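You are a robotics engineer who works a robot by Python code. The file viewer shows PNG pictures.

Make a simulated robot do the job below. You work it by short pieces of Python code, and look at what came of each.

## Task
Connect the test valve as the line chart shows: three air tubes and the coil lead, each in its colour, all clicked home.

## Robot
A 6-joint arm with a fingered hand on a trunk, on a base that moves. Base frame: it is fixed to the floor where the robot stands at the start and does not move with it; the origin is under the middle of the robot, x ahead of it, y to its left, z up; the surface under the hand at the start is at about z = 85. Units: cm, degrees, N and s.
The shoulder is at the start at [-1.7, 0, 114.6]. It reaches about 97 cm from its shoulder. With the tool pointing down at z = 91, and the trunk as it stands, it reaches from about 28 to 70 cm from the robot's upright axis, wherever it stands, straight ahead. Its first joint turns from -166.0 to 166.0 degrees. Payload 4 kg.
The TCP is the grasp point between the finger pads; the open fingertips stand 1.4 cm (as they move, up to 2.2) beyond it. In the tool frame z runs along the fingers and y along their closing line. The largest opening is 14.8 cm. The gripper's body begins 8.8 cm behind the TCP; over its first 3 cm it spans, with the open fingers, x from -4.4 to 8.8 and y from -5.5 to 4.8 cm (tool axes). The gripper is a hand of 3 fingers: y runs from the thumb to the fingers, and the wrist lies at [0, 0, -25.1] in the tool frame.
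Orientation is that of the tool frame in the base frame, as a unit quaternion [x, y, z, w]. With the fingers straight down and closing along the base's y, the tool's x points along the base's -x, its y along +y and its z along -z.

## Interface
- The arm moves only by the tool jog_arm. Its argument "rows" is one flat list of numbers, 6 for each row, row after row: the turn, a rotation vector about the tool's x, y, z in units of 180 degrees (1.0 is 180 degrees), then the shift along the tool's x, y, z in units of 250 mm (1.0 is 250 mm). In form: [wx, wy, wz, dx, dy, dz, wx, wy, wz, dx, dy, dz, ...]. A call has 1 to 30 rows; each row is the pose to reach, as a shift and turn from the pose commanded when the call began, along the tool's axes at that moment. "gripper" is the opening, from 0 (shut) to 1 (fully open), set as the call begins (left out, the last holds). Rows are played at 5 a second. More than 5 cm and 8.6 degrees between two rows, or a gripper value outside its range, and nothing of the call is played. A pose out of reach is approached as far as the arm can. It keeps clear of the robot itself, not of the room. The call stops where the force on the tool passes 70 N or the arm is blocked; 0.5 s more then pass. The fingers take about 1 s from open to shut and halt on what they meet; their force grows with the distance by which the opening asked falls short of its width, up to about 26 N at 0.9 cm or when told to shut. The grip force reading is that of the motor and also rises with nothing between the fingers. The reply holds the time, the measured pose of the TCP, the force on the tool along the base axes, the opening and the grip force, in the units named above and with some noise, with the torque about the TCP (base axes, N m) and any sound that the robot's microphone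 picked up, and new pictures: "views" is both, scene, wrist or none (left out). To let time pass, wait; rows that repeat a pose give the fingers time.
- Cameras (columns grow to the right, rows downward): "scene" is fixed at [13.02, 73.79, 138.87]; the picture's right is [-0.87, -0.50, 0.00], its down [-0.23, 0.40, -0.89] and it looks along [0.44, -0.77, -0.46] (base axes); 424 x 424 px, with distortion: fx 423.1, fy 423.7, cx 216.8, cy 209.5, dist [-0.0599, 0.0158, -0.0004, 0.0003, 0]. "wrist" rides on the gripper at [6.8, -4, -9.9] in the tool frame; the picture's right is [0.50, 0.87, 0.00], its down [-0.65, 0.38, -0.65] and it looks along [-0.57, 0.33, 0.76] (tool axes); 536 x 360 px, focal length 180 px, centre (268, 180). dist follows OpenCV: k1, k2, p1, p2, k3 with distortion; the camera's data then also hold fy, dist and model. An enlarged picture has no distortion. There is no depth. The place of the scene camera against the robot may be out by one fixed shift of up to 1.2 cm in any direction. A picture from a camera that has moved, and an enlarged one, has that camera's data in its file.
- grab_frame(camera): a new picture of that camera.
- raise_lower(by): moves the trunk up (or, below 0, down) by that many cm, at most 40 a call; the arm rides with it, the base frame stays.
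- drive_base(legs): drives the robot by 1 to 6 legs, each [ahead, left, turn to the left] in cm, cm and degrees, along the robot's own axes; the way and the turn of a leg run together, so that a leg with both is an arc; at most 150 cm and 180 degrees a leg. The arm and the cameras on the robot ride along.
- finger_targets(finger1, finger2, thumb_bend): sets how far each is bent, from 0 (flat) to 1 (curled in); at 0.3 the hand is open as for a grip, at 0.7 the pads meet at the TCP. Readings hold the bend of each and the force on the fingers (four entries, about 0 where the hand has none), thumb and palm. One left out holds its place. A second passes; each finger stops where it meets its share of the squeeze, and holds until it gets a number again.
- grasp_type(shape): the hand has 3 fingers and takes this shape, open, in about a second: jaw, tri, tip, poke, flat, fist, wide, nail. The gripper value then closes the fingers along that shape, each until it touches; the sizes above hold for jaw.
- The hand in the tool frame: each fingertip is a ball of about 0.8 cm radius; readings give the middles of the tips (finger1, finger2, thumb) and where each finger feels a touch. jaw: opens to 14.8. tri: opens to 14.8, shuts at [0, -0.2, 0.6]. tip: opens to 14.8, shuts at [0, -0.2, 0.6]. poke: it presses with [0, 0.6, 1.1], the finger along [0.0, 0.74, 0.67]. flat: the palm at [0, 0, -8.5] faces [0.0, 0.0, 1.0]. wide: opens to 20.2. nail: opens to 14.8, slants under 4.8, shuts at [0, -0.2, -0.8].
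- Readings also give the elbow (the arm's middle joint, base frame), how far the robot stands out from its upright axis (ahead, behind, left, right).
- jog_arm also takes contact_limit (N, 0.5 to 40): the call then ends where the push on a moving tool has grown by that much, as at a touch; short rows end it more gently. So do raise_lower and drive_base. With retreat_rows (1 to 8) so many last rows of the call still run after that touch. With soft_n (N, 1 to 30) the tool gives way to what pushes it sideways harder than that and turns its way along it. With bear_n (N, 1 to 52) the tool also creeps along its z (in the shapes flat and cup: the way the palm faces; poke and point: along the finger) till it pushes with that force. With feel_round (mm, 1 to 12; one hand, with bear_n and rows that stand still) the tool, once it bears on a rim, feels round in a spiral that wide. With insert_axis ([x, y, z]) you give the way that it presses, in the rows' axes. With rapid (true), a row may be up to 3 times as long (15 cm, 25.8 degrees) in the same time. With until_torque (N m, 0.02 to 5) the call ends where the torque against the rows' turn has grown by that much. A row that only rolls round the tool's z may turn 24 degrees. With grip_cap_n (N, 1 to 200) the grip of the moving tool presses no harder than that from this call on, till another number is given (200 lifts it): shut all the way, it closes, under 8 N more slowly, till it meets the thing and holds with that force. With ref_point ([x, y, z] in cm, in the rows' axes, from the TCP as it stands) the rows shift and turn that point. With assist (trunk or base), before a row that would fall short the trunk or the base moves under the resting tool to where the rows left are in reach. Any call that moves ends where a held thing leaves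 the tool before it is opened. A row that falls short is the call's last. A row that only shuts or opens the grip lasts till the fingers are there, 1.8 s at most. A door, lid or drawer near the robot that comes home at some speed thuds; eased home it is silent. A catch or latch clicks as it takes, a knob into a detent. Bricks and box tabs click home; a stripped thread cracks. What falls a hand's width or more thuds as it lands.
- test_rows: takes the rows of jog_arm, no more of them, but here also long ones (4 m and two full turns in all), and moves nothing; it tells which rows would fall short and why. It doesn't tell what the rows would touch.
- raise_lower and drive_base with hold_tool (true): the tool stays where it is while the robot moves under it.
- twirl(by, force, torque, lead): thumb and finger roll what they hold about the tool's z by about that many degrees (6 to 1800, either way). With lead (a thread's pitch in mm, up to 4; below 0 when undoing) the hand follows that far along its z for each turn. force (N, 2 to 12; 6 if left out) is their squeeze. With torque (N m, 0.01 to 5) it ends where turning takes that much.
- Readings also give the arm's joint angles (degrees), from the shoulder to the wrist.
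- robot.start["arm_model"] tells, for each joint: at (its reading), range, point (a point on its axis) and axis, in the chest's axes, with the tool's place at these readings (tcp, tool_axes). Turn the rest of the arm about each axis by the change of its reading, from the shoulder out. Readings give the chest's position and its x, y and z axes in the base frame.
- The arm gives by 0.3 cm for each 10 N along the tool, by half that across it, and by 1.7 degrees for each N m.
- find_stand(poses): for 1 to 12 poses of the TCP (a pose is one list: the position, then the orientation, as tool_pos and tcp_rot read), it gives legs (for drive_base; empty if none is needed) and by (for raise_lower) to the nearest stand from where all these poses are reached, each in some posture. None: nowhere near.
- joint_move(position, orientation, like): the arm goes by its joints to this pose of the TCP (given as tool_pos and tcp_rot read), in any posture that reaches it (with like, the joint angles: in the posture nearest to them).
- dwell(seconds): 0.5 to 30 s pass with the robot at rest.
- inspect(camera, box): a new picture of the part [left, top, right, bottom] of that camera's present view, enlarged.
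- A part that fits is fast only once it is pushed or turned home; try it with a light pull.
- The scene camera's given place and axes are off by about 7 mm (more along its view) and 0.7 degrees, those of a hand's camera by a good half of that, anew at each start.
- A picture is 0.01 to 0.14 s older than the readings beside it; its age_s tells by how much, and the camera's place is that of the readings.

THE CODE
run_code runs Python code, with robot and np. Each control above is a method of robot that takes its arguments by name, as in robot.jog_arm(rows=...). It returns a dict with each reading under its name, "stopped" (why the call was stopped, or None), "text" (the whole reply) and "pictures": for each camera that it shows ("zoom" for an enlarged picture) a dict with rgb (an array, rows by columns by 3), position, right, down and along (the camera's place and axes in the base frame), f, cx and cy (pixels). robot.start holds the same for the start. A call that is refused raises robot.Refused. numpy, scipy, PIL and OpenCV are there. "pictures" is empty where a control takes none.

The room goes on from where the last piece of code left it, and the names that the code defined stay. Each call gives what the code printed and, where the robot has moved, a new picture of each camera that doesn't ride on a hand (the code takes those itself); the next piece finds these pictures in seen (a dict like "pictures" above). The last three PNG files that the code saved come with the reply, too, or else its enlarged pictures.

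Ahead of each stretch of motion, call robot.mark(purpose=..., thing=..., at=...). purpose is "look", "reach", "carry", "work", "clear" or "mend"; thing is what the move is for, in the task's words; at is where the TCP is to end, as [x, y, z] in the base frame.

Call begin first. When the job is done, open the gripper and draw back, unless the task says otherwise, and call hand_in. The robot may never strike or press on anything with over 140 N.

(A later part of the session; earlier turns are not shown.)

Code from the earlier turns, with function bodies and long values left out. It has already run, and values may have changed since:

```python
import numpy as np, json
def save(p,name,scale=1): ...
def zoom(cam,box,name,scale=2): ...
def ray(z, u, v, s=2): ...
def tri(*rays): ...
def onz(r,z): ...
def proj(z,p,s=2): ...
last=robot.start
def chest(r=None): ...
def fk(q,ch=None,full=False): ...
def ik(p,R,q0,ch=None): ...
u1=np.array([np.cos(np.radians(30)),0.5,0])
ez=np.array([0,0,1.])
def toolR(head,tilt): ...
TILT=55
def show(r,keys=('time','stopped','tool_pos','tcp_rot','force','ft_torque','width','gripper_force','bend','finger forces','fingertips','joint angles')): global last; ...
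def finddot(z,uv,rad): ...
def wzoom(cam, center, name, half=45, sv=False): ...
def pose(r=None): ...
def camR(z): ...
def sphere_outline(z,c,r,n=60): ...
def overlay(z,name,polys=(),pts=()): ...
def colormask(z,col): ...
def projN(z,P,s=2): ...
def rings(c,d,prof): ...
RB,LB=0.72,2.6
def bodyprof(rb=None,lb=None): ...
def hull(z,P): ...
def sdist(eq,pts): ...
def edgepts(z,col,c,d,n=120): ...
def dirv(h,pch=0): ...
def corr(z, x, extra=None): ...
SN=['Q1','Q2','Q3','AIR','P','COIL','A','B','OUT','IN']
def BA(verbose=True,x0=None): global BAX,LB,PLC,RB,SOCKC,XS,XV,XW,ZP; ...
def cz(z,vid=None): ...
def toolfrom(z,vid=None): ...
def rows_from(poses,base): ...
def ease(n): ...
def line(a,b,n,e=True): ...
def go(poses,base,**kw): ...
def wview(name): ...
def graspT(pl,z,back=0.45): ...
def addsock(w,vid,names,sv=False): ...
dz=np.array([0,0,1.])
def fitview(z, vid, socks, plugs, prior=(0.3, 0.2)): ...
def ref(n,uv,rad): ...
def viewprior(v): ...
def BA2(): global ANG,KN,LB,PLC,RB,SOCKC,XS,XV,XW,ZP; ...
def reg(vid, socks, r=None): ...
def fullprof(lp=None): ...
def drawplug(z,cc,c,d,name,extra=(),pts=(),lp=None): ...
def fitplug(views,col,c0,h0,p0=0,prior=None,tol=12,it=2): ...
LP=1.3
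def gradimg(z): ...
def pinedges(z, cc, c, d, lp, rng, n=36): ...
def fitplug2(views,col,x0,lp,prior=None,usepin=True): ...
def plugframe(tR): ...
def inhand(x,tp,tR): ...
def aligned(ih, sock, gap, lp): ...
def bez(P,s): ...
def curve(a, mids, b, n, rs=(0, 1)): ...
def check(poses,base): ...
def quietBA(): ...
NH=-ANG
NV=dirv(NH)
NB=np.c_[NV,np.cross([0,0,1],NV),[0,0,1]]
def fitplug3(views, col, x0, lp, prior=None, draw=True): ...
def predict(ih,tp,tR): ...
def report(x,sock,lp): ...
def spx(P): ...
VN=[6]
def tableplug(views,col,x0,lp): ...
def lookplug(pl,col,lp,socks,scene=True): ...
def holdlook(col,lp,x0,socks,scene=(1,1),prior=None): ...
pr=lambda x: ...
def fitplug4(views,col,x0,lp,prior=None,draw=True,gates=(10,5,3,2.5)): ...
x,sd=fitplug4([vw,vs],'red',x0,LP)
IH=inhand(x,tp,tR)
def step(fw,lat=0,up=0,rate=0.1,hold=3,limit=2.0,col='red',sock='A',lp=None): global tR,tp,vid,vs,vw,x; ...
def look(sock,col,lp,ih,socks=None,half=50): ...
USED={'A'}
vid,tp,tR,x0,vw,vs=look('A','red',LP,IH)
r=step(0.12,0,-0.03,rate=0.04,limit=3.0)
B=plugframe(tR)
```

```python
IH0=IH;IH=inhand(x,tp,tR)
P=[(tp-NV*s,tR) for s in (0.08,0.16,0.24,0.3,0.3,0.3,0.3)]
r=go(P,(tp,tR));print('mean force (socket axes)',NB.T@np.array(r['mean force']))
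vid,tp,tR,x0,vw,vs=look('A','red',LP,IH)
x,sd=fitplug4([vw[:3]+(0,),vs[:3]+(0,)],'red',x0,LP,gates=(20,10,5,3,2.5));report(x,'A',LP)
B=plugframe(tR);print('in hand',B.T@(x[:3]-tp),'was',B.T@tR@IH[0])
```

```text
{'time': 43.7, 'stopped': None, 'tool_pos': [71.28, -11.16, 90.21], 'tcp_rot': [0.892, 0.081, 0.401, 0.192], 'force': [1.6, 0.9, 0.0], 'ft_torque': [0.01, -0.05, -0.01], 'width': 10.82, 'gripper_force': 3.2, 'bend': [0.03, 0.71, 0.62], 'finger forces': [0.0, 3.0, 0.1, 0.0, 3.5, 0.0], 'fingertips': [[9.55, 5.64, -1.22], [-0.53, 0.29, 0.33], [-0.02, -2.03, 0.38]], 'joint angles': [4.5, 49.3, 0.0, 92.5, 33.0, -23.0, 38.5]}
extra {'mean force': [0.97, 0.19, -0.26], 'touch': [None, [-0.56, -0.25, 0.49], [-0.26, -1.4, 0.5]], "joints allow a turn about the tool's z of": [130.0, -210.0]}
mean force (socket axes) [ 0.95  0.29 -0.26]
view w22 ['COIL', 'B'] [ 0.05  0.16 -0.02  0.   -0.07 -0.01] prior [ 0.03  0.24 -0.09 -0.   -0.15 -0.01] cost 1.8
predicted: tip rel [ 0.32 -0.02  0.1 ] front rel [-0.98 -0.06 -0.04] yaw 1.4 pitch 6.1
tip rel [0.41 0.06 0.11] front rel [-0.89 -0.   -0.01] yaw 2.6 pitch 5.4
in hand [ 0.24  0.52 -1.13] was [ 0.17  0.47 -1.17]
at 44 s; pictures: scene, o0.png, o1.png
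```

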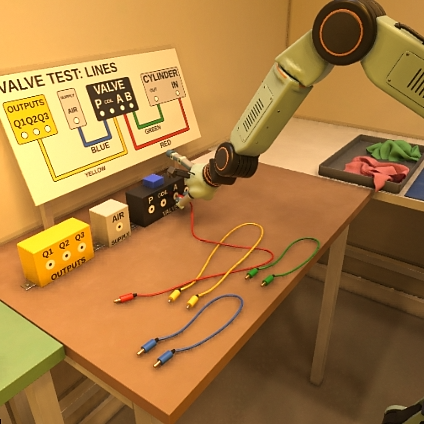

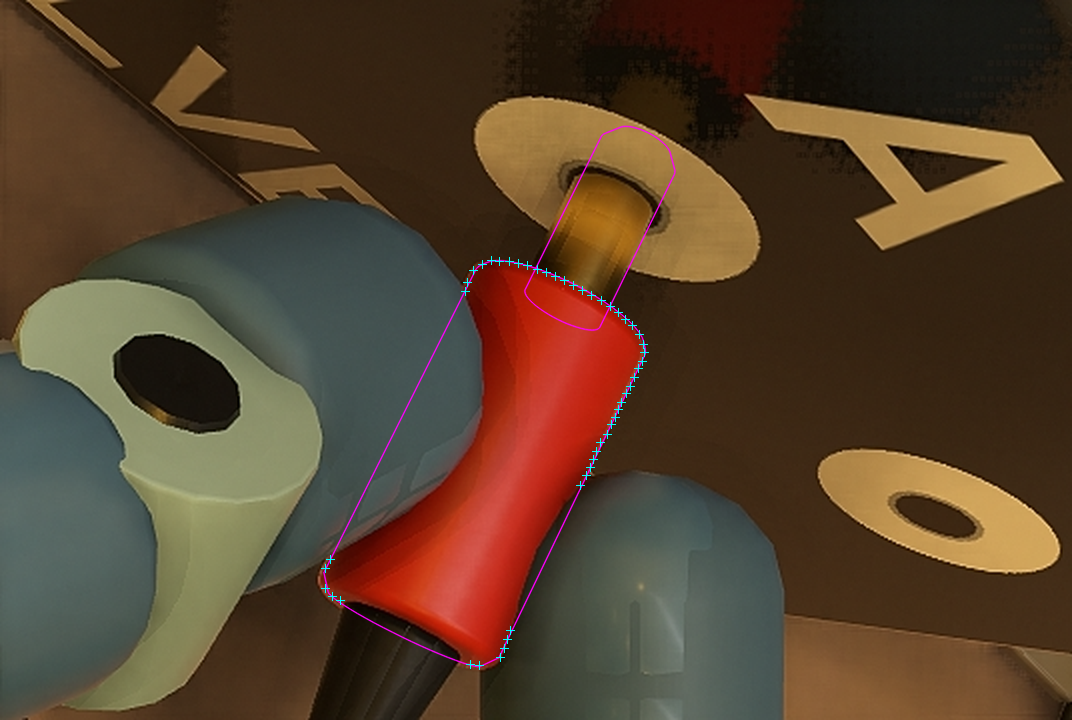

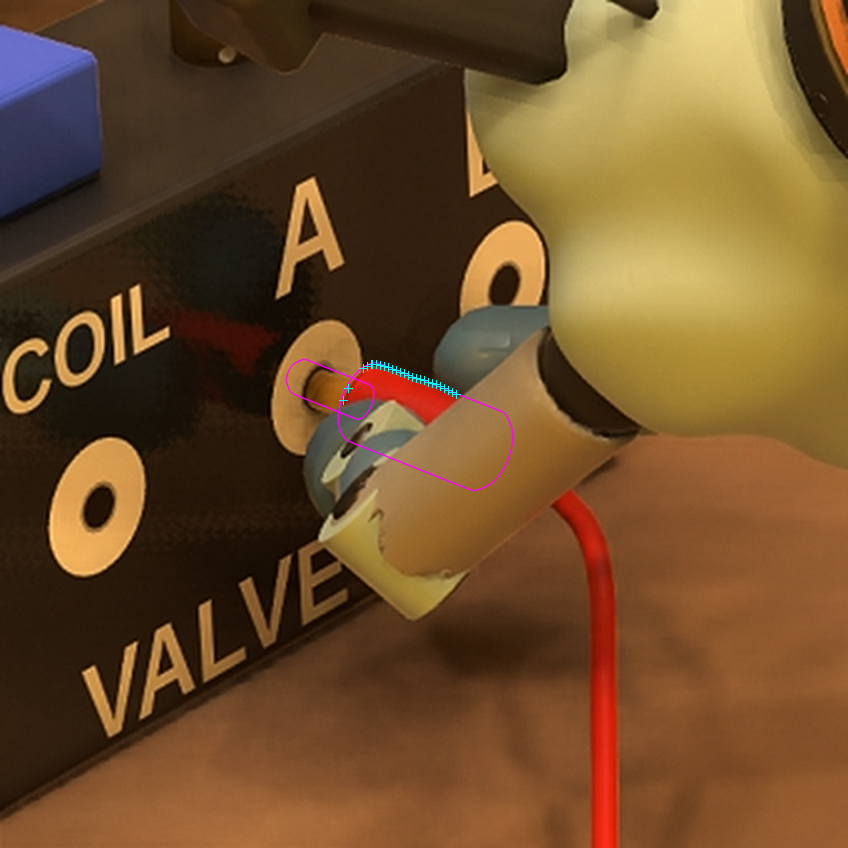

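```python
xs=x.copy()
r=robot.finger_targets(finger2=0.645,thumb_bend=0.6);show(r)
IH=inhand(x,tp,tR)
vid,tp,tR,x0,vw,vs=look('A','red',LP,IH)
save(vw[0],'w.png',2)
x,sd=fitplug4([vw[:3]+(0,),vs[:3]+(0,)],'red',x0,LP,gates=(40,20,10,5,3,2.5));report(x,'A',LP)
```

```text
{'time': 44.7, 'stopped': None, 'tool_pos': [71.24, -11.16, 90.23], 'tcp_rot': [0.892, 0.081, 0.401, 0.192], 'force': [0.1, 1.1, -0.2], 'ft_torque': [-0.01, 0.02, 0.02], 'width': 11.24, 'gripper_force': 0.1, 'bend': [0.03, 0.64, 0.59], 'finger forces': [0.0, 0.0, 0.0, 0.0, 0.0, 0.1], 'fingertips': [[9.55, 5.64, -1.22], [-1.75, 0.97, 0.6], [-0.02, -2.66, 0.64]], 'joint angles': [4.5, 49.3, 0.0, 92.6, 33.0, -23.0, 38.5]}
extra {'mean force': [0.13, 0.03, -0.07]}
view w23 ['COIL', 'B'] [ 0.04  0.15 -0.02  0.01 -0.07 -0.02] prior [ 0.02  0.24 -0.08 -0.   -0.16 -0.  ] cost 1.9
predicted: tip rel [0.37 0.05 0.12] front rel [-0.92 -0.01  0.  ] yaw 2.5 pitch 5.4
tip rel [0.36 0.04 0.07] front rel [-0.93  0.04 -0.07] yaw 0.1 pitch 6.3
at 45 s; pictures: scene, w.png, o0.png, o1.png
```

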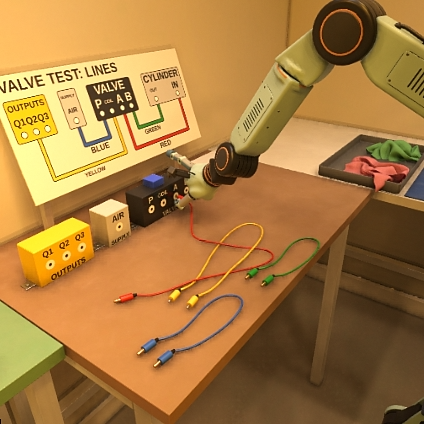

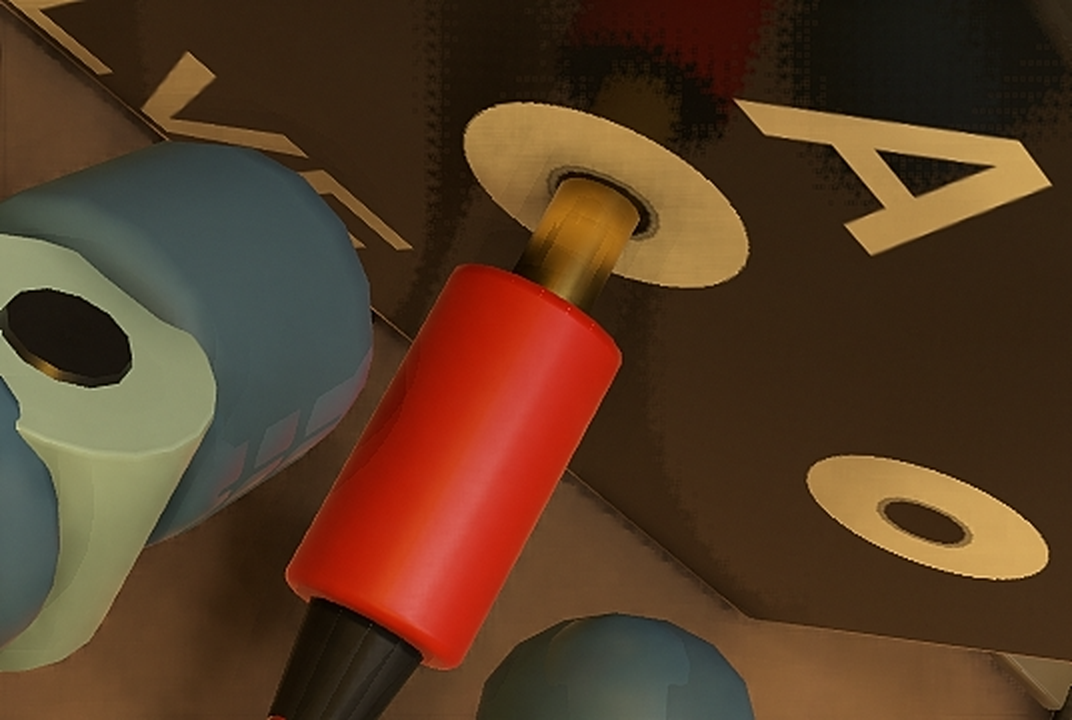

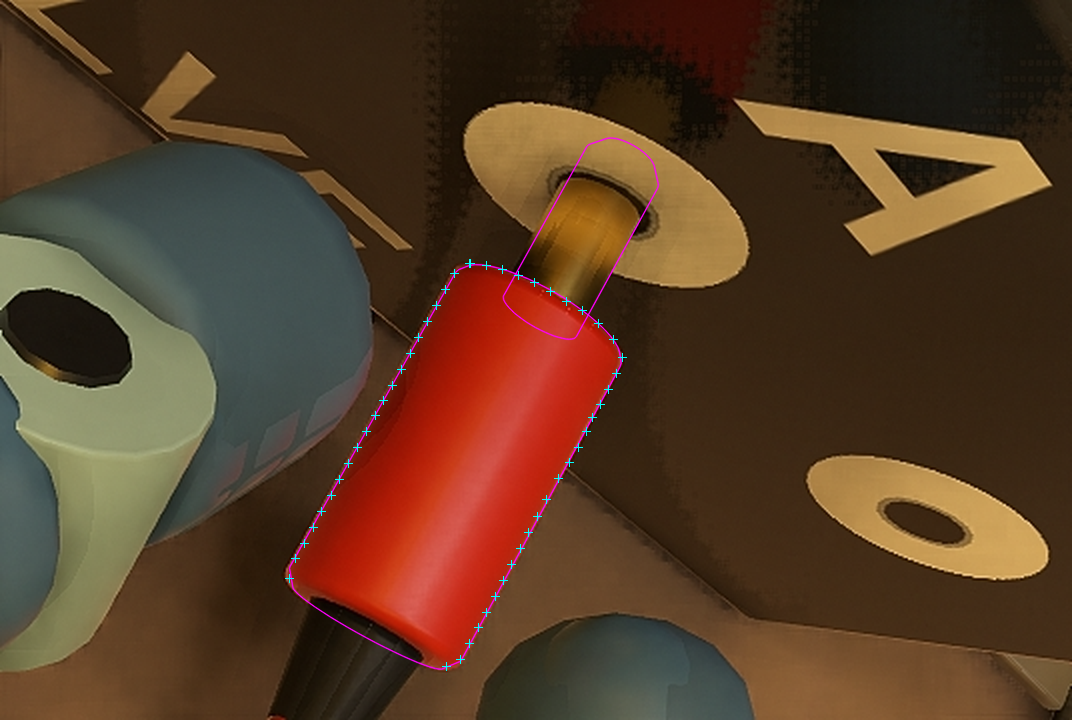

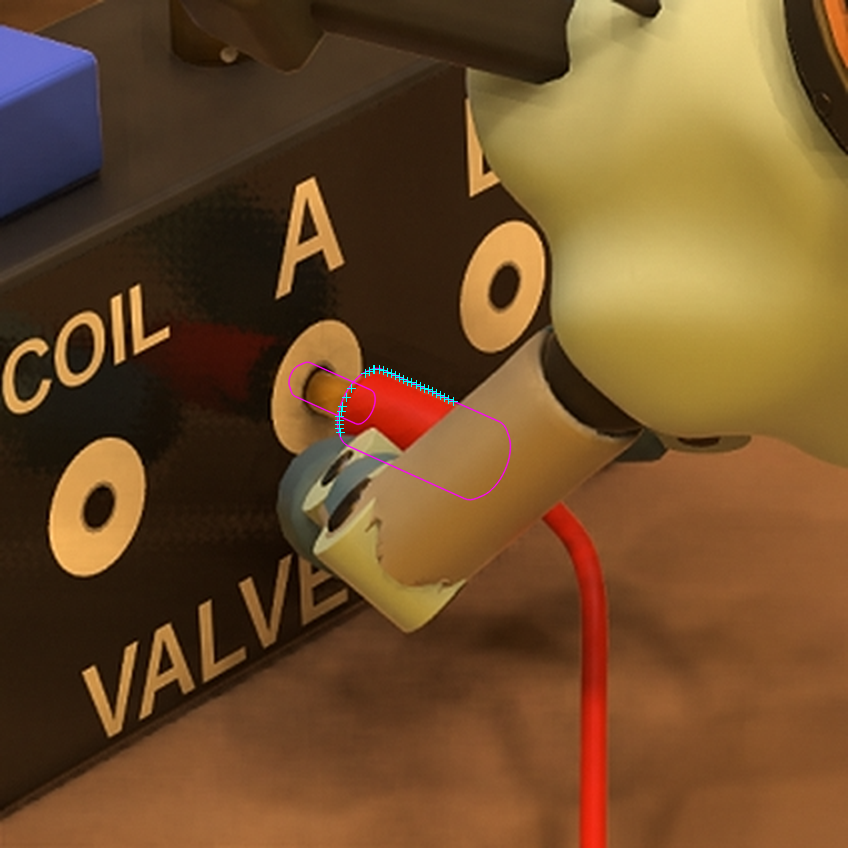

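```python
xh=x.copy()
PUSH=-0.62*u1+0.6*ez
def pushT(x,behind):
    d=dirv(x[3],x[4]);R=toolR(NH,TILT);return x[:3]-d*(LB/2+behind)-R@PUSH,R
T=pushT(xh,1.0)
robot.mark(purpose='work',thing='red air tube, first plug: push home in valve A',at=[float(v) for v in T[0]+NV*1.4+dz*0.4])
r=go(line((tp,tR),T,5),(tp,tR))
r=robot.finger_targets(finger2=0.675,thumb_bend=0.675);show(r)
def looksock(sock,col,lp,x0,gates=(25,10,5,3,2.5),scene=True):
    global tp,tR,vid,vw,vs
    VN[0]+=1;vid='w%d'%VN[0];w=wview(vid);i=SN.index(sock)
    reg(vid,[s for s in SN[max(0,i-2):i+3] if s not in USED]);tp,tR=toolfrom(w,vid)
    z=wzoom('wrist',proj(cz(w,vid),x0[:3],1),vid+'p',half=50);zs=wzoom('scene',spx(SOCKC[sock]-NV*2),vid+'s',half=24)
    vw=(z,cz(z,vid),1,0);vs=(zs,cz(zs),1,0)
    def pr(x):
        d=dirv(x[3],x[4]);m=x[:3]+d*((SOCKC[sock]-x[:3])@NV)/(d@NV)
        return np.r_[(NB.T@(m-SOCKC[sock]))[1:]/0.04,(x[3]-NH)/6,x[4]/6]
    x,sd=fitplug4([vw,vs] if scene else [vw],col,x0,lp,prior=pr,gates=gates);report(x,sock,lp)
    rear=x[:3]-dirv(x[3],x[4])*LB/2
    print('tips rel rear face',[NB.T@(tp+tR@np.array(t)-rear) for t in last['fingertips'][1:]],'pusher',NB.T@(tp+tR@PUSH-rear))
    return x
x=looksock('A','red',LP,xh)
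```

```text
{'time': 46.0, 'stopped': None, 'tool_pos': [69.24, -10.34, 89.49], 'tcp_rot': [0.868, 0.186, 0.438, 0.14], 'force': [1.4, -0.3, -0.9], 'ft_torque': [0.01, -0.02, 0.01], 'width': 11.24, 'gripper_force': 0.0, 'bend': [0.03, 0.64, 0.59], 'finger forces': [0.0, 0.0, 0.1, 0.0, 0.0, 0.1], 'fingertips': [[9.55, 5.64, -1.22], [-1.75, 0.97, 0.6], [-0.02, -2.66, 0.64]], 'joint angles': [9.3, 48.4, 0.0, 99.4, -7.5, -28.9, 65.5]}
extra {"joints allow a turn about the tool's z of": [100.0, -230.0]}
{'time': 46.9, 'stopped': None, 'tool_pos': [69.24, -10.33, 89.49], 'tcp_rot': [0.868, 0.186, 0.439, 0.14], 'force': [0.1, 0.2, -0.5], 'ft_torque': [0.01, 0.0, 0.0], 'width': 10.52, 'gripper_force': 0.0, 'bend': [0.03, 0.67, 0.67], 'finger forces': [0.0, 0.0, 0.0, 0.0, 0.0, 0.0], 'fingertips': [[9.55, 5.64, -1.22], [-1.18, 0.62, 0.6], [-0.02, -1.44, 0.59]], 'joint angles': [9.3, 48.4, 0.0, 99.3, -7.6, -28.9, 65.6]}
extra {'mean force': [0.14, -0.16, -0.16]}
view w24 ['COIL', 'B', 'OUT'] [ 0.05 -0.03 -0.05  0.11 -0.05 -0.07] prior [ 0.02  0.09 -0.14 -0.02 -0.07 -0.09] cost 3.6
tip rel [0.29 0.08 0.07] front rel [-1.    0.07 -0.05] yaw 0.4 pitch 5.0
tips rel rear face [array([-1.03, -1.08, -0.37]), array([-1.06,  1.29, -0.37])] pusher [-0.98  0.05 -0.29]
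at 47 s; pictures: scene, o0.png, o1.png
```

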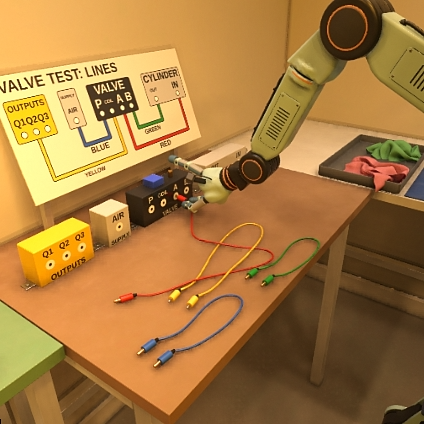

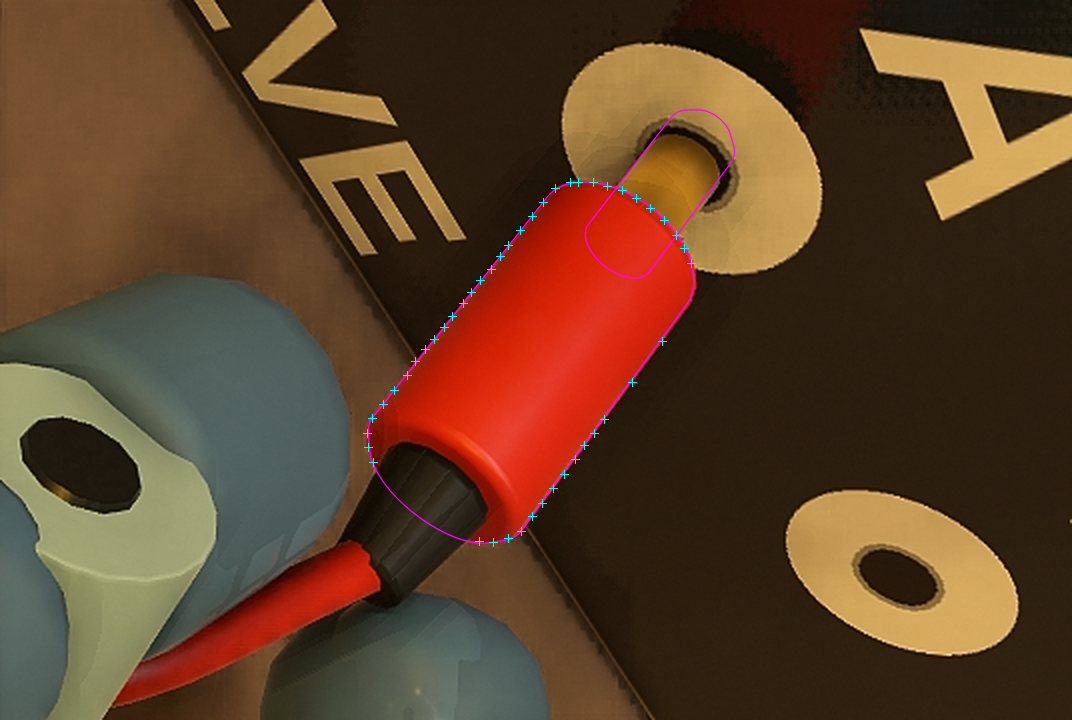

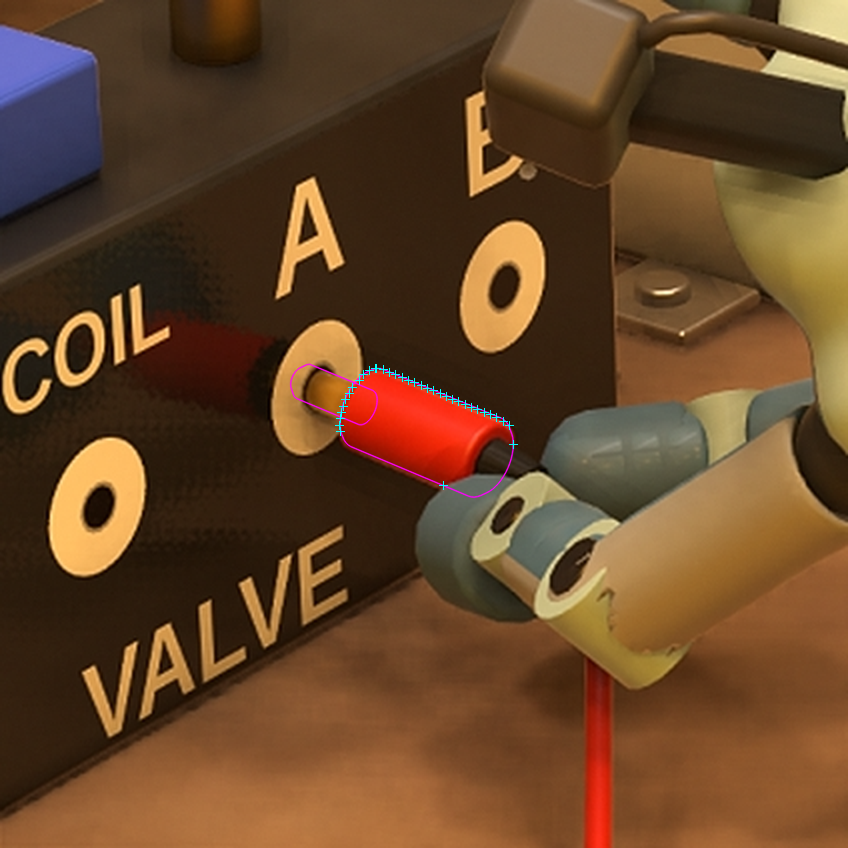

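```python
r=go([(tp+NB@np.array(s),tR) for s in ([0.08,-0.06,0.25],[0.2,-0.09,0.37])],(tp,tR))
r=robot.finger_targets(finger2=0.69,thumb_bend=0.69);show(r)
x=looksock('A','red',LP,x)
```

```text
{'time': 47.6, 'stopped': None, 'tool_pos': [69.51, -10.52, 89.92], 'tcp_rot': [0.868, 0.186, 0.439, 0.14], 'force': [-0.6, 0.2, 0.6], 'ft_torque': [0.02, 0.03, 0.01], 'width': 10.5, 'gripper_force': 0.1, 'bend': [0.03, 0.67, 0.67], 'finger forces': [0.0, 0.0, 0.0, 0.0, 0.1, 0.0], 'fingertips': [[9.55, 5.64, -1.22], [-1.18, 0.62, 0.6], [-0.02, -1.44, 0.59]], 'joint angles': [9.4, 48.1, 0.0, 99.0, -7.9, -28.2, 65.9]}
extra {"joints allow a turn about the tool's z of": [100.0, -240.0]}
{'time': 48.9, 'stopped': None, 'tool_pos': [69.39, -10.57, 89.94], 'tcp_rot': [0.868, 0.185, 0.438, 0.141], 'force': [-1.8, 0.5, -0.5], 'ft_torque': [0.03, 0.02, -0.01], 'width': 10.2, 'gripper_force': 3.1, 'bend': [0.03, 0.69, 0.69], 'finger forces': [0.0, 4.0, 0.0, 0.1, 2.3, 0.0], 'fingertips': [[9.55, 5.64, -1.22], [-0.79, 0.69, 0.6], [-0.03, -0.87, 0.64]], 'joint angles': [9.5, 48.0, 0.0, 99.1, -7.9, -28.2, 65.9]}
extra {'mean force': [-0.89, 0.25, 0.02], 'touch': [None, [-0.62, 0.09, 0.78], [-0.38, -0.42, 0.79]]}
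view w25 ['COIL', 'B'] [ 0.11  0.13 -0.02 -0.05  0.01 -0.08] prior [ 0.11  0.11 -0.07 -0.18  0.06 -0.18] cost 2.5
tip rel [0.34 0.09 0.06] front rel [-0.96 -0.01 -0.04] yaw 4.3 pitch 4.2
tips rel rear face [array([-0.74, -0.82,  0.32]), array([-0.78,  0.91,  0.21])] pusher [-0.9   0.17  0.1 ]
at 49 s; pictures: scene, o0.png, o1.png
```

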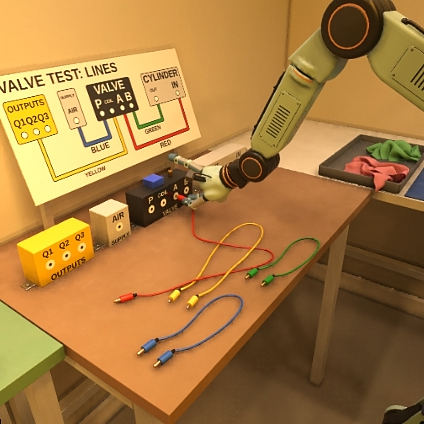

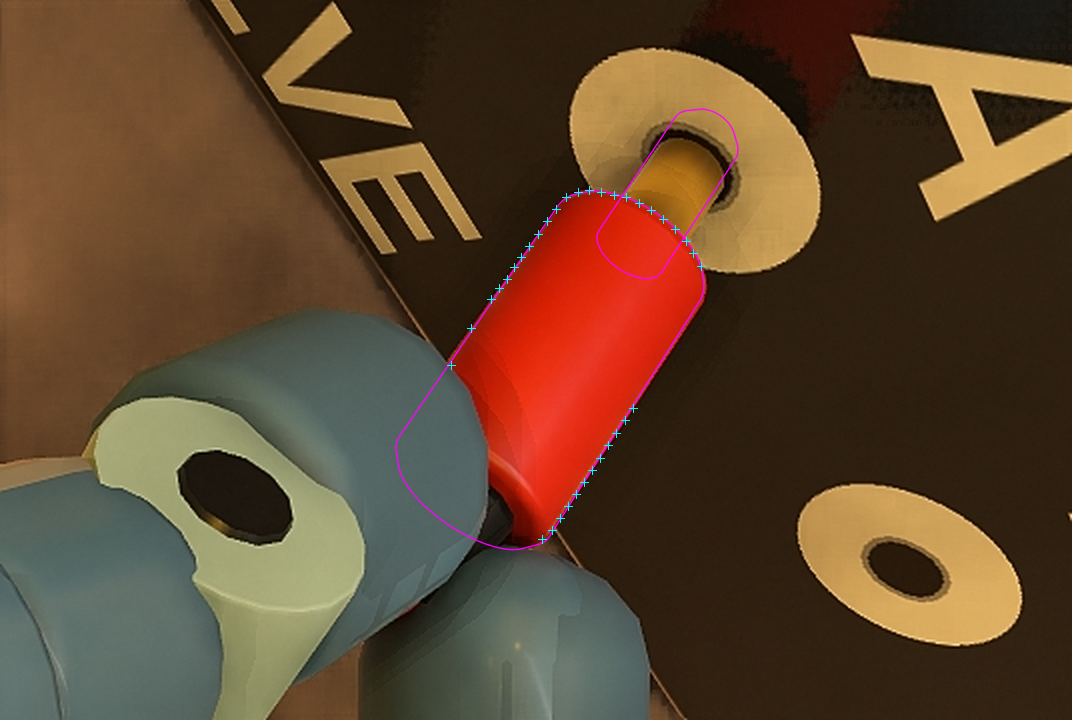

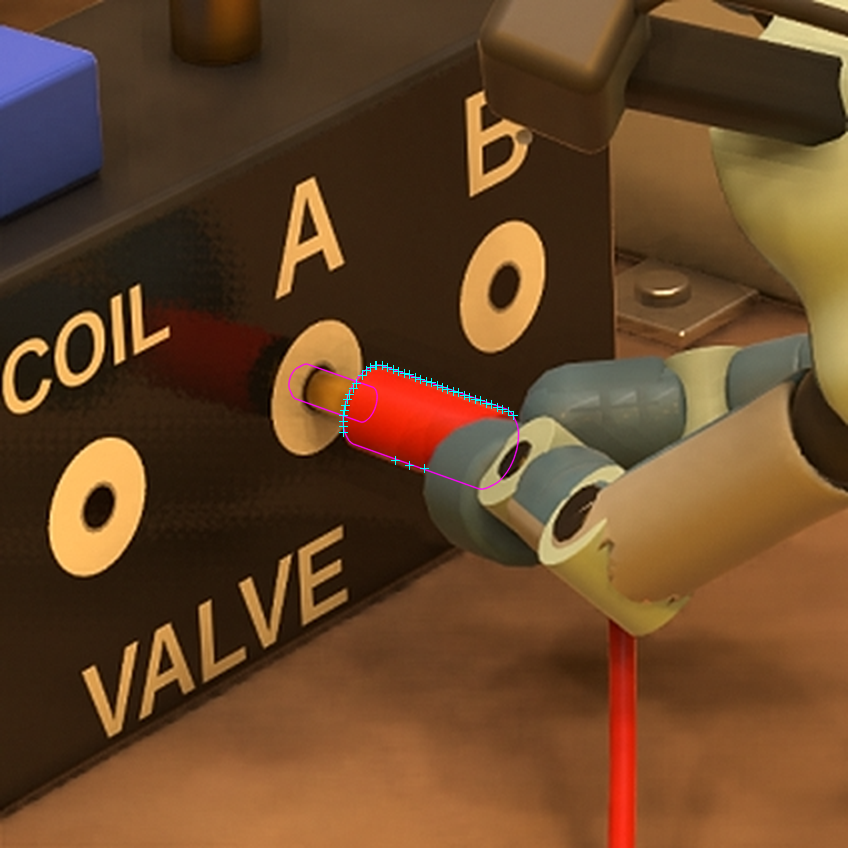

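```python
P=[(tp+NB@np.array([s,0.18*min(1,s/0.5),0.12*min(1,s/0.6)]),tR) for s in np.arange(0.1,0.71,0.1)]
r=go(P+[P[-1]]*3,(tp,tR),contact_limit=9)
if 'mean force' in r: print('mean force (socket axes)',NB.T@np.array(r['mean force']))
print([l for l in r['text'].split('\n') if 'sound' in l or 'click' in l or 'heard' in l])
x0=x.copy();x0[:3]+=NB@np.array([0.35,0.1,0.1]);x0[3]=NH+1;x0[4]=2
x=looksock('A','red',LP,x0,gates=(60,30,10,5,3,2.5))
```

```text
{'time': 51.0, 'stopped': None, 'tool_pos': [69.89, -10.34, 90.02], 'tcp_rot': [0.869, 0.186, 0.437, 0.139], 'force': [-7.2, 1.3, -0.2], 'ft_torque': [0.02, 0.06, 0.0], 'width': 10.39, 'gripper_force': 4.5, 'bend': [0.03, 0.7, 0.68], 'finger forces': [0.0, 6.3, 0.0, 0.0, 4.2, 0.1], 'fingertips': [[9.55, 5.64, -1.22], [-1.13, 0.16, 0.56], [0.02, -1.21, 0.56]], 'joint angles': [9.2, 48.3, 0.0, 98.0, -7.7, -27.2, 65.9]}
extra {'mean force': [-7.02, 0.24, 0.49], 'touch': [None, [-0.78, -0.16, 0.85], [-0.32, -0.68, 0.7]], "joints allow a turn about the tool's z of": [100.0, -240.0]}
mean force (socket axes) [-7.01 -0.48  0.49]
[]
view w26 ['COIL', 'B'] [-0.02 -0.05 -0.04 -0.04  0.01 -0.05] prior [ 0.01  0.01 -0.12 -0.09  0.03 -0.06] cost 1.0
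tip rel [ 0.47 -0.01  0.04] front rel [-0.82  0.09 -0.08] yaw -4.5 pitch 4.9
tips rel rear face [array([-0.77, -0.79,  0.06]), array([-0.6 ,  0.97,  0.32])] pusher [-0.58 -0.09  0.27]
at 51 s; pictures: scene, o0.png, o1.png
```

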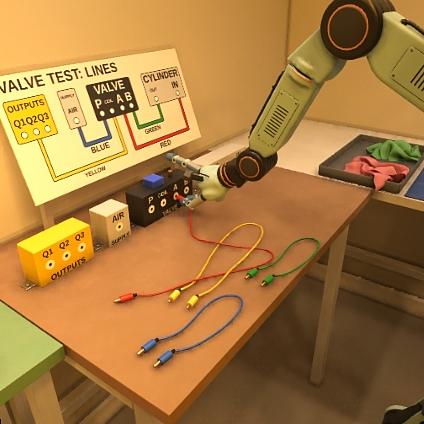

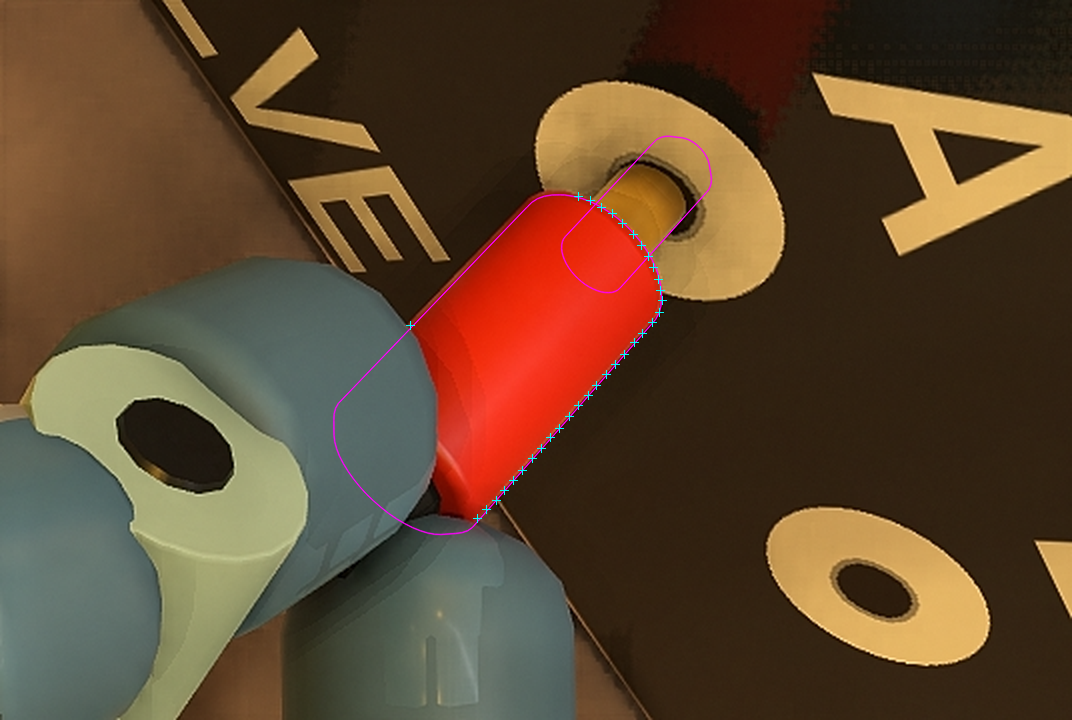

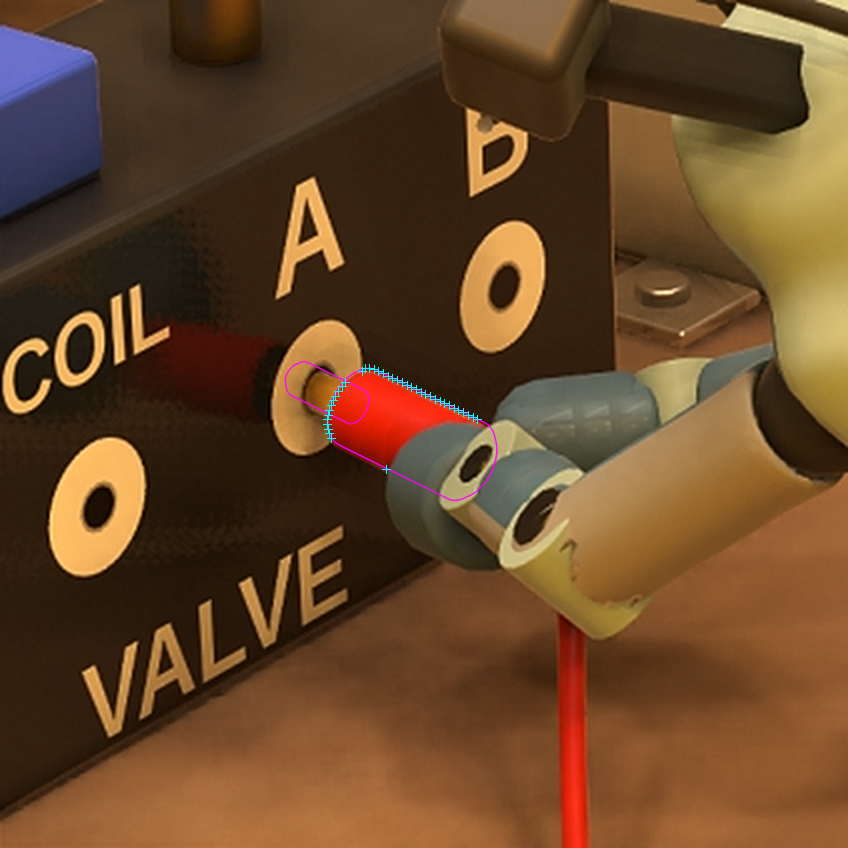

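```python
def push(fw,lat,up,n,limit,hold=3):
    P=[(tp+NB@np.array([fw*(i+1)/n,lat*min(1,(i+1)/max(1,n*0.6)),up*min(1,(i+1)/max(1,n*0.6))]),tR) for i in range(n)]
    r=go(P+[P[-1]]*hold,(tp,tR),contact_limit=limit)
    print('force (socket axes)',NB.T@np.array(r.get('mean force',r['force'])))
    print([l for l in r['text'].split('\n') if any(k in l for k in ('sound','click','heard','microphone'))])
    return r
r=push(0.3,-0.36,0.33,5,10)
x0=x.copy();x0[:3]+=NB@np.array([0.15,-0.15,0.15]);x0[3]=NH;x0[4]=1
x=looksock('A','red',LP,x0,gates=(60,30,10,5,3,2.5))
```

```text
{'time': 53.1, 'stopped': None, 'tool_pos': [70.25, -10.72, 90.36], 'tcp_rot': [0.868, 0.186, 0.438, 0.139], 'force': [-5.7, 2.2, 1.6], 'ft_torque': [0.04, 0.09, 0.05], 'width': 10.2, 'gripper_force': 4.1, 'bend': [0.03, 0.67, 0.68], 'finger forces': [0.0, 2.9, 0.0, 0.0, 6.5, 0.0], 'fingertips': [[9.55, 5.64, -1.22], [-1.25, 0.19, 0.58], [0.06, -0.88, 0.48]], 'joint angles': [9.6, 48.1, 0.0, 97.3, -8.9, -26.5, 66.8]}
extra {'mean force': [-4.23, 1.68, 1.29], 'touch': [None, [-1.11, -0.26, 0.75], [-0.29, -0.94, 1.27]], "joints allow a turn about the tool's z of": [100.0, -240.0]}
force (socket axes) [-4.38  1.24  1.29]
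[]
view w27 ['COIL', 'B'] [ 0.09  0.08 -0.1   0.01 -0.   -0.04] prior [ 0.15  0.09 -0.26  0.04  0.01 -0.09] cost 2.3
tip rel [0.76 0.05 0.07] front rel [-0.53 -0.   -0.04] yaw 2.6 pitch 5.1
tips rel rear face [array([-0.73, -0.78,  0.37]), array([-0.47,  0.8 ,  0.92])] pusher [-0.5   0.01  0.66]
at 53 s; pictures: scene, o0.png, o1.png
```

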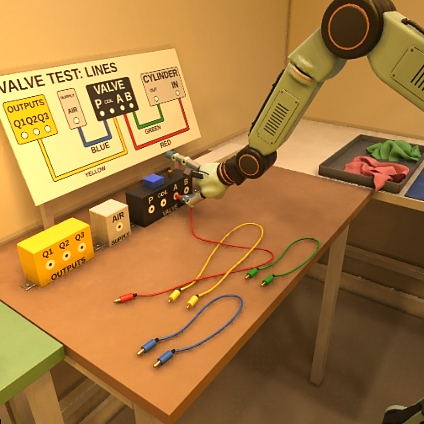

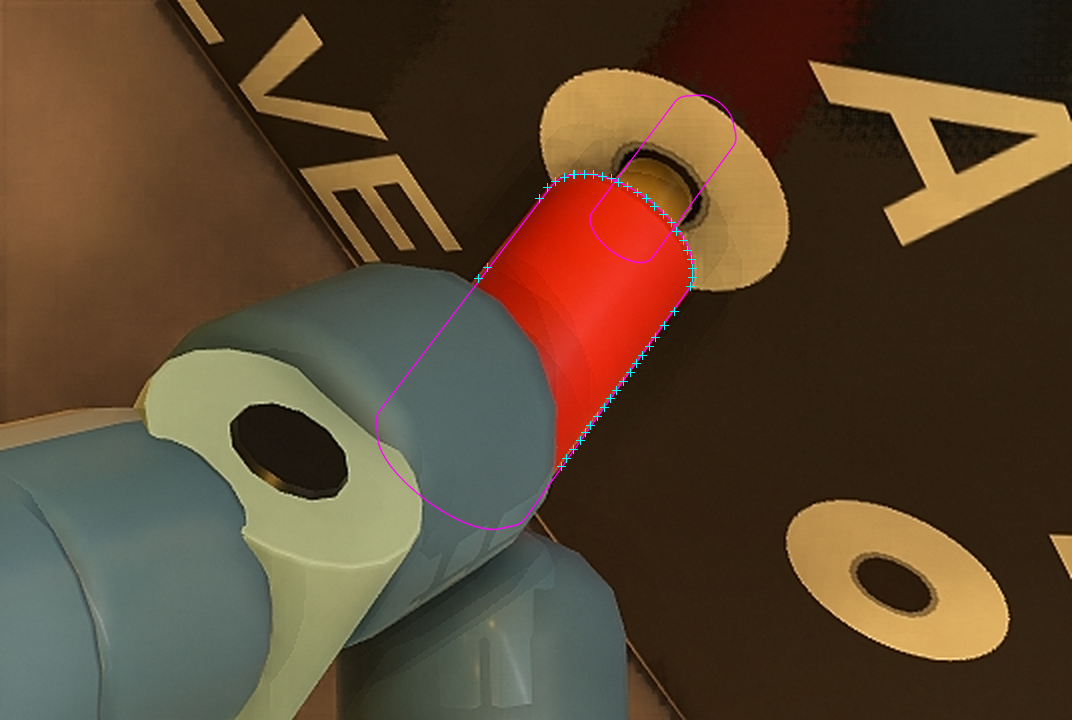

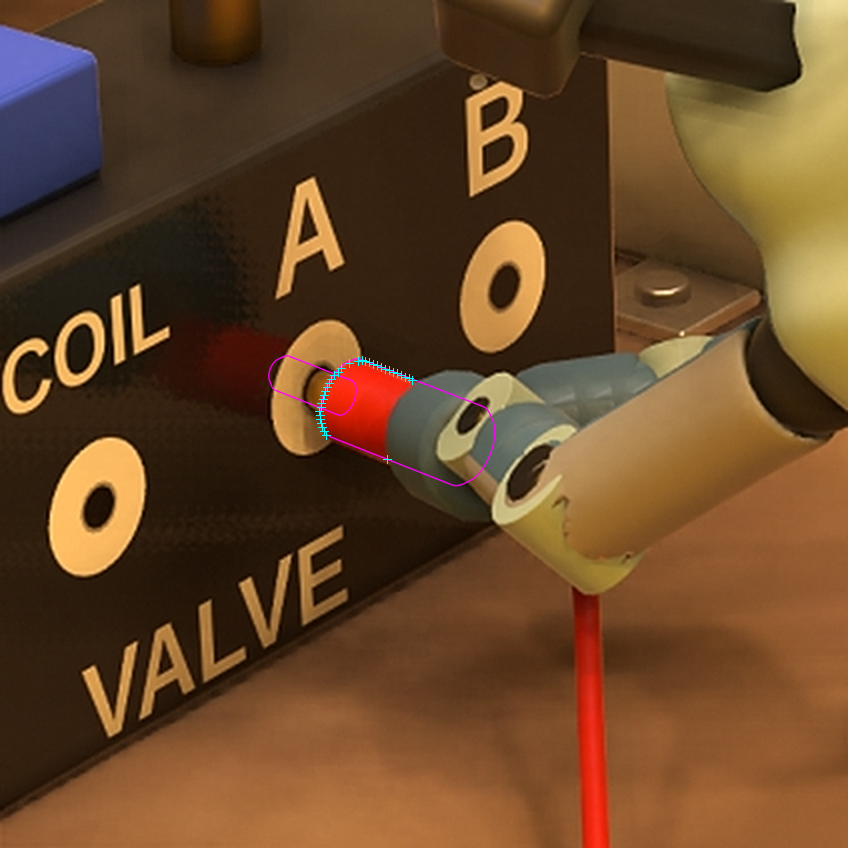

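```python
r=go([(tp+NB@np.array(s),tR) for s in ([-0.25,0.03,-0.1],[-0.4,0.06,-0.4],[-0.4,0.08,-0.68])],(tp,tR))
x=looksock('A','red',LP,x,gates=(30,10,5,3,2.5))
```

```text
{'time': 53.9, 'stopped': 'stopped in row 2: the held thing left the tool; the commanded pose is now the measured one', 'tool_pos': [70.42, -10.77, 90.51], 'tcp_rot': [0.868, 0.186, 0.439, 0.139], 'force': [-0.8, -0.3, 0.0], 'ft_torque': [0.01, 0.03, 0.01], 'width': 10.65, 'gripper_force': 0.0, 'bend': [0.03, 0.69, 0.65], 'finger forces': [0.0, 0.7, 0.1, 0.0, 0.0, 0.1], 'fingertips': [[9.55, 5.64, -1.22], [-0.72, 0.66, 0.6], [0.01, -1.75, 0.5]], 'joint angles': [9.5, 48.0, 0.0, 97.6, -8.6, -26.8, 66.5]}
extra {'touch': [None, [-0.56, 0.07, 1.16], None], "joints allow a turn about the tool's z of": [100.0, -240.0], 'stopped in row 2': 'the held thing left the tool; the commanded pose is now the measured one'}
view w28 ['COIL', 'B'] [ 0.06  0.09 -0.09  0.04  0.03 -0.01] prior [ 0.29  0.1  -0.11  0.06  0.02  0.05] cost 3.7
tip rel [0.74 0.05 0.07] front rel [-0.56  0.02 -0.02] yaw 1.6 pitch 3.8
tips rel rear face [array([-0.28, -1.03,  0.84]), array([-0.7 ,  1.42,  0.44])] pusher [-0.47 -0.1   0.58]
at 54 s; pictures: scene, o0.png, o1.png
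```

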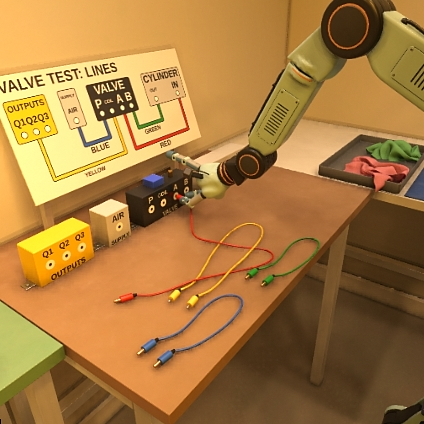

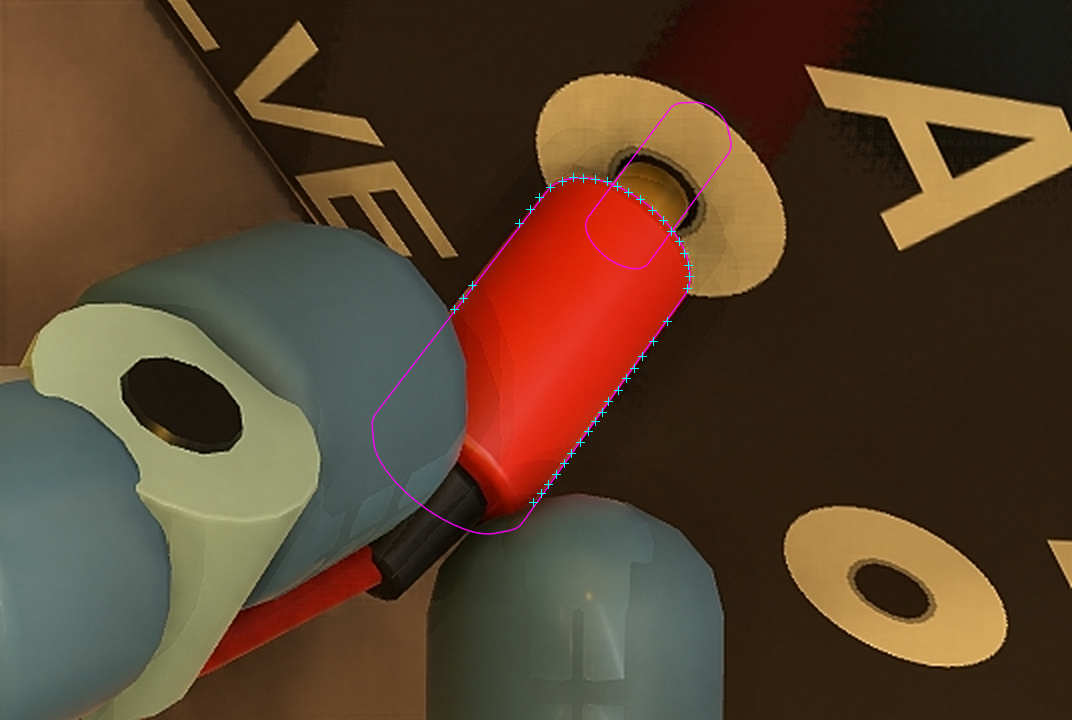

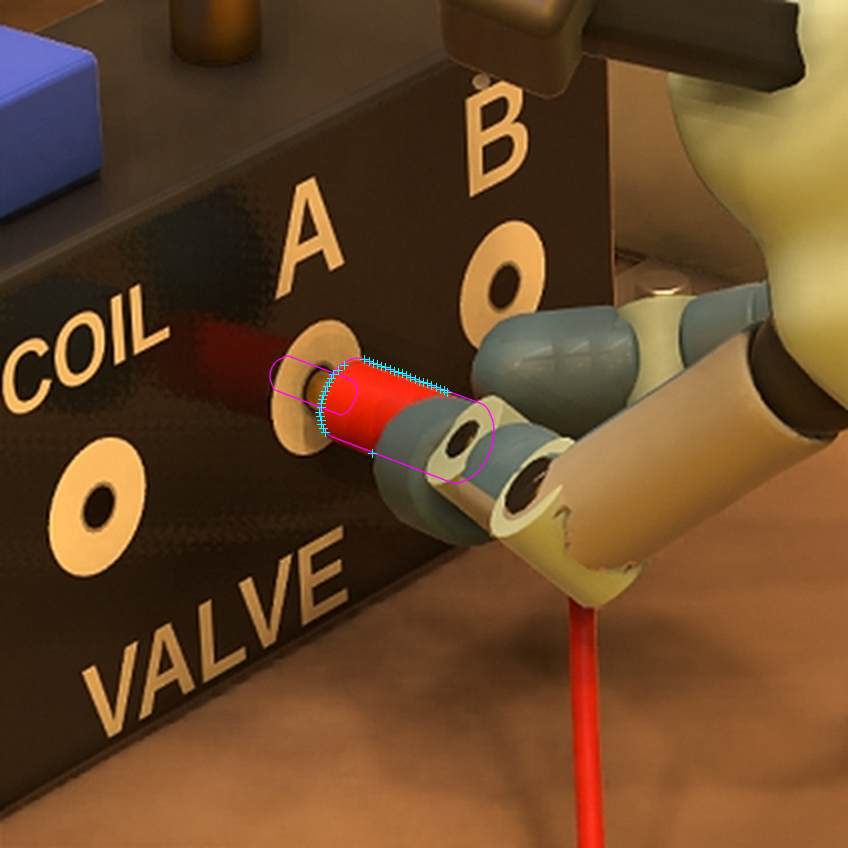

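```python
r=go([(tp+NB@np.array(s),tR) for s in ([-0.35,0.03,-0.1],[-0.5,0.08,-0.45],[-0.45,0.13,-0.8])],(tp,tR))
r=robot.finger_targets(finger2=0.69,thumb_bend=0.69);show(r)
x=looksock('A','red',LP,x,gates=(30,10,5,3,2.5))
```

```text
{'time': 55.0, 'stopped': None, 'tool_pos': [69.58, -10.52, 89.8], 'tcp_rot': [0.868, 0.185, 0.44, 0.14], 'force': [-0.7, -0.4, 4.8], 'ft_torque': [0.01, 0.01, -0.07], 'width': 10.24, 'gripper_force': 2.4, 'bend': [0.03, 0.7, 0.69], 'finger forces': [0.0, 3.2, 0.0, 0.0, 1.6, 0.0], 'fingertips': [[9.55, 5.64, -1.22], [-0.28, 0.92, 0.65], [0.0, -0.84, 0.65]], 'joint angles': [9.4, 48.5, 0.0, 98.5, -7.8, -28.2, 65.8]}
extra {'touch': [None, [-0.34, 0.63, 1.41], [-0.39, -0.5, 0.76]], "joints allow a turn about the tool's z of": [100.0, -240.0]}
{'time': 56.5, 'stopped': None, 'tool_pos': [69.71, -10.69, 89.82], 'tcp_rot': [0.868, 0.185, 0.44, 0.14], 'force': [-0.1, -2.2, 1.6], 'ft_torque': [-0.02, 0.0, 0.01], 'width': 10.45, 'gripper_force': 2.7, 'bend': [0.03, 0.71, 0.69], 'finger forces': [0.0, 4.5, 0.0, 0.1, 1.0, 0.1], 'fingertips': [[9.55, 5.64, -1.22], [-0.42, 0.48, 0.53], [0.04, -1.14, 0.64]], 'joint angles': [9.4, 48.5, 0.0, 98.4, -7.8, -28.1, 65.8]}
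extra {'mean force': [-0.4, -0.37, 0.9], 'touch': [None, [-0.4, 0.07, 0.81], [-0.32, -0.65, 0.8]]}
view w29 ['COIL', 'B'] [ 0.06  0.06 -0.08  0.07 -0.06 -0.08] prior [ 0.07  0.   -0.12  0.05 -0.12 -0.13] cost 1.8
tip rel [0.67 0.06 0.08] front rel [-0.62  0.04 -0.04] yaw 0.9 pitch 5.1
tips rel rear face [array([-0.67, -0.67,  0.43]), array([-0.82,  0.96,  0.04])] pusher [-0.9  -0.04 -0.01]
at 57 s; pictures: scene, o0.png, o1.png
```

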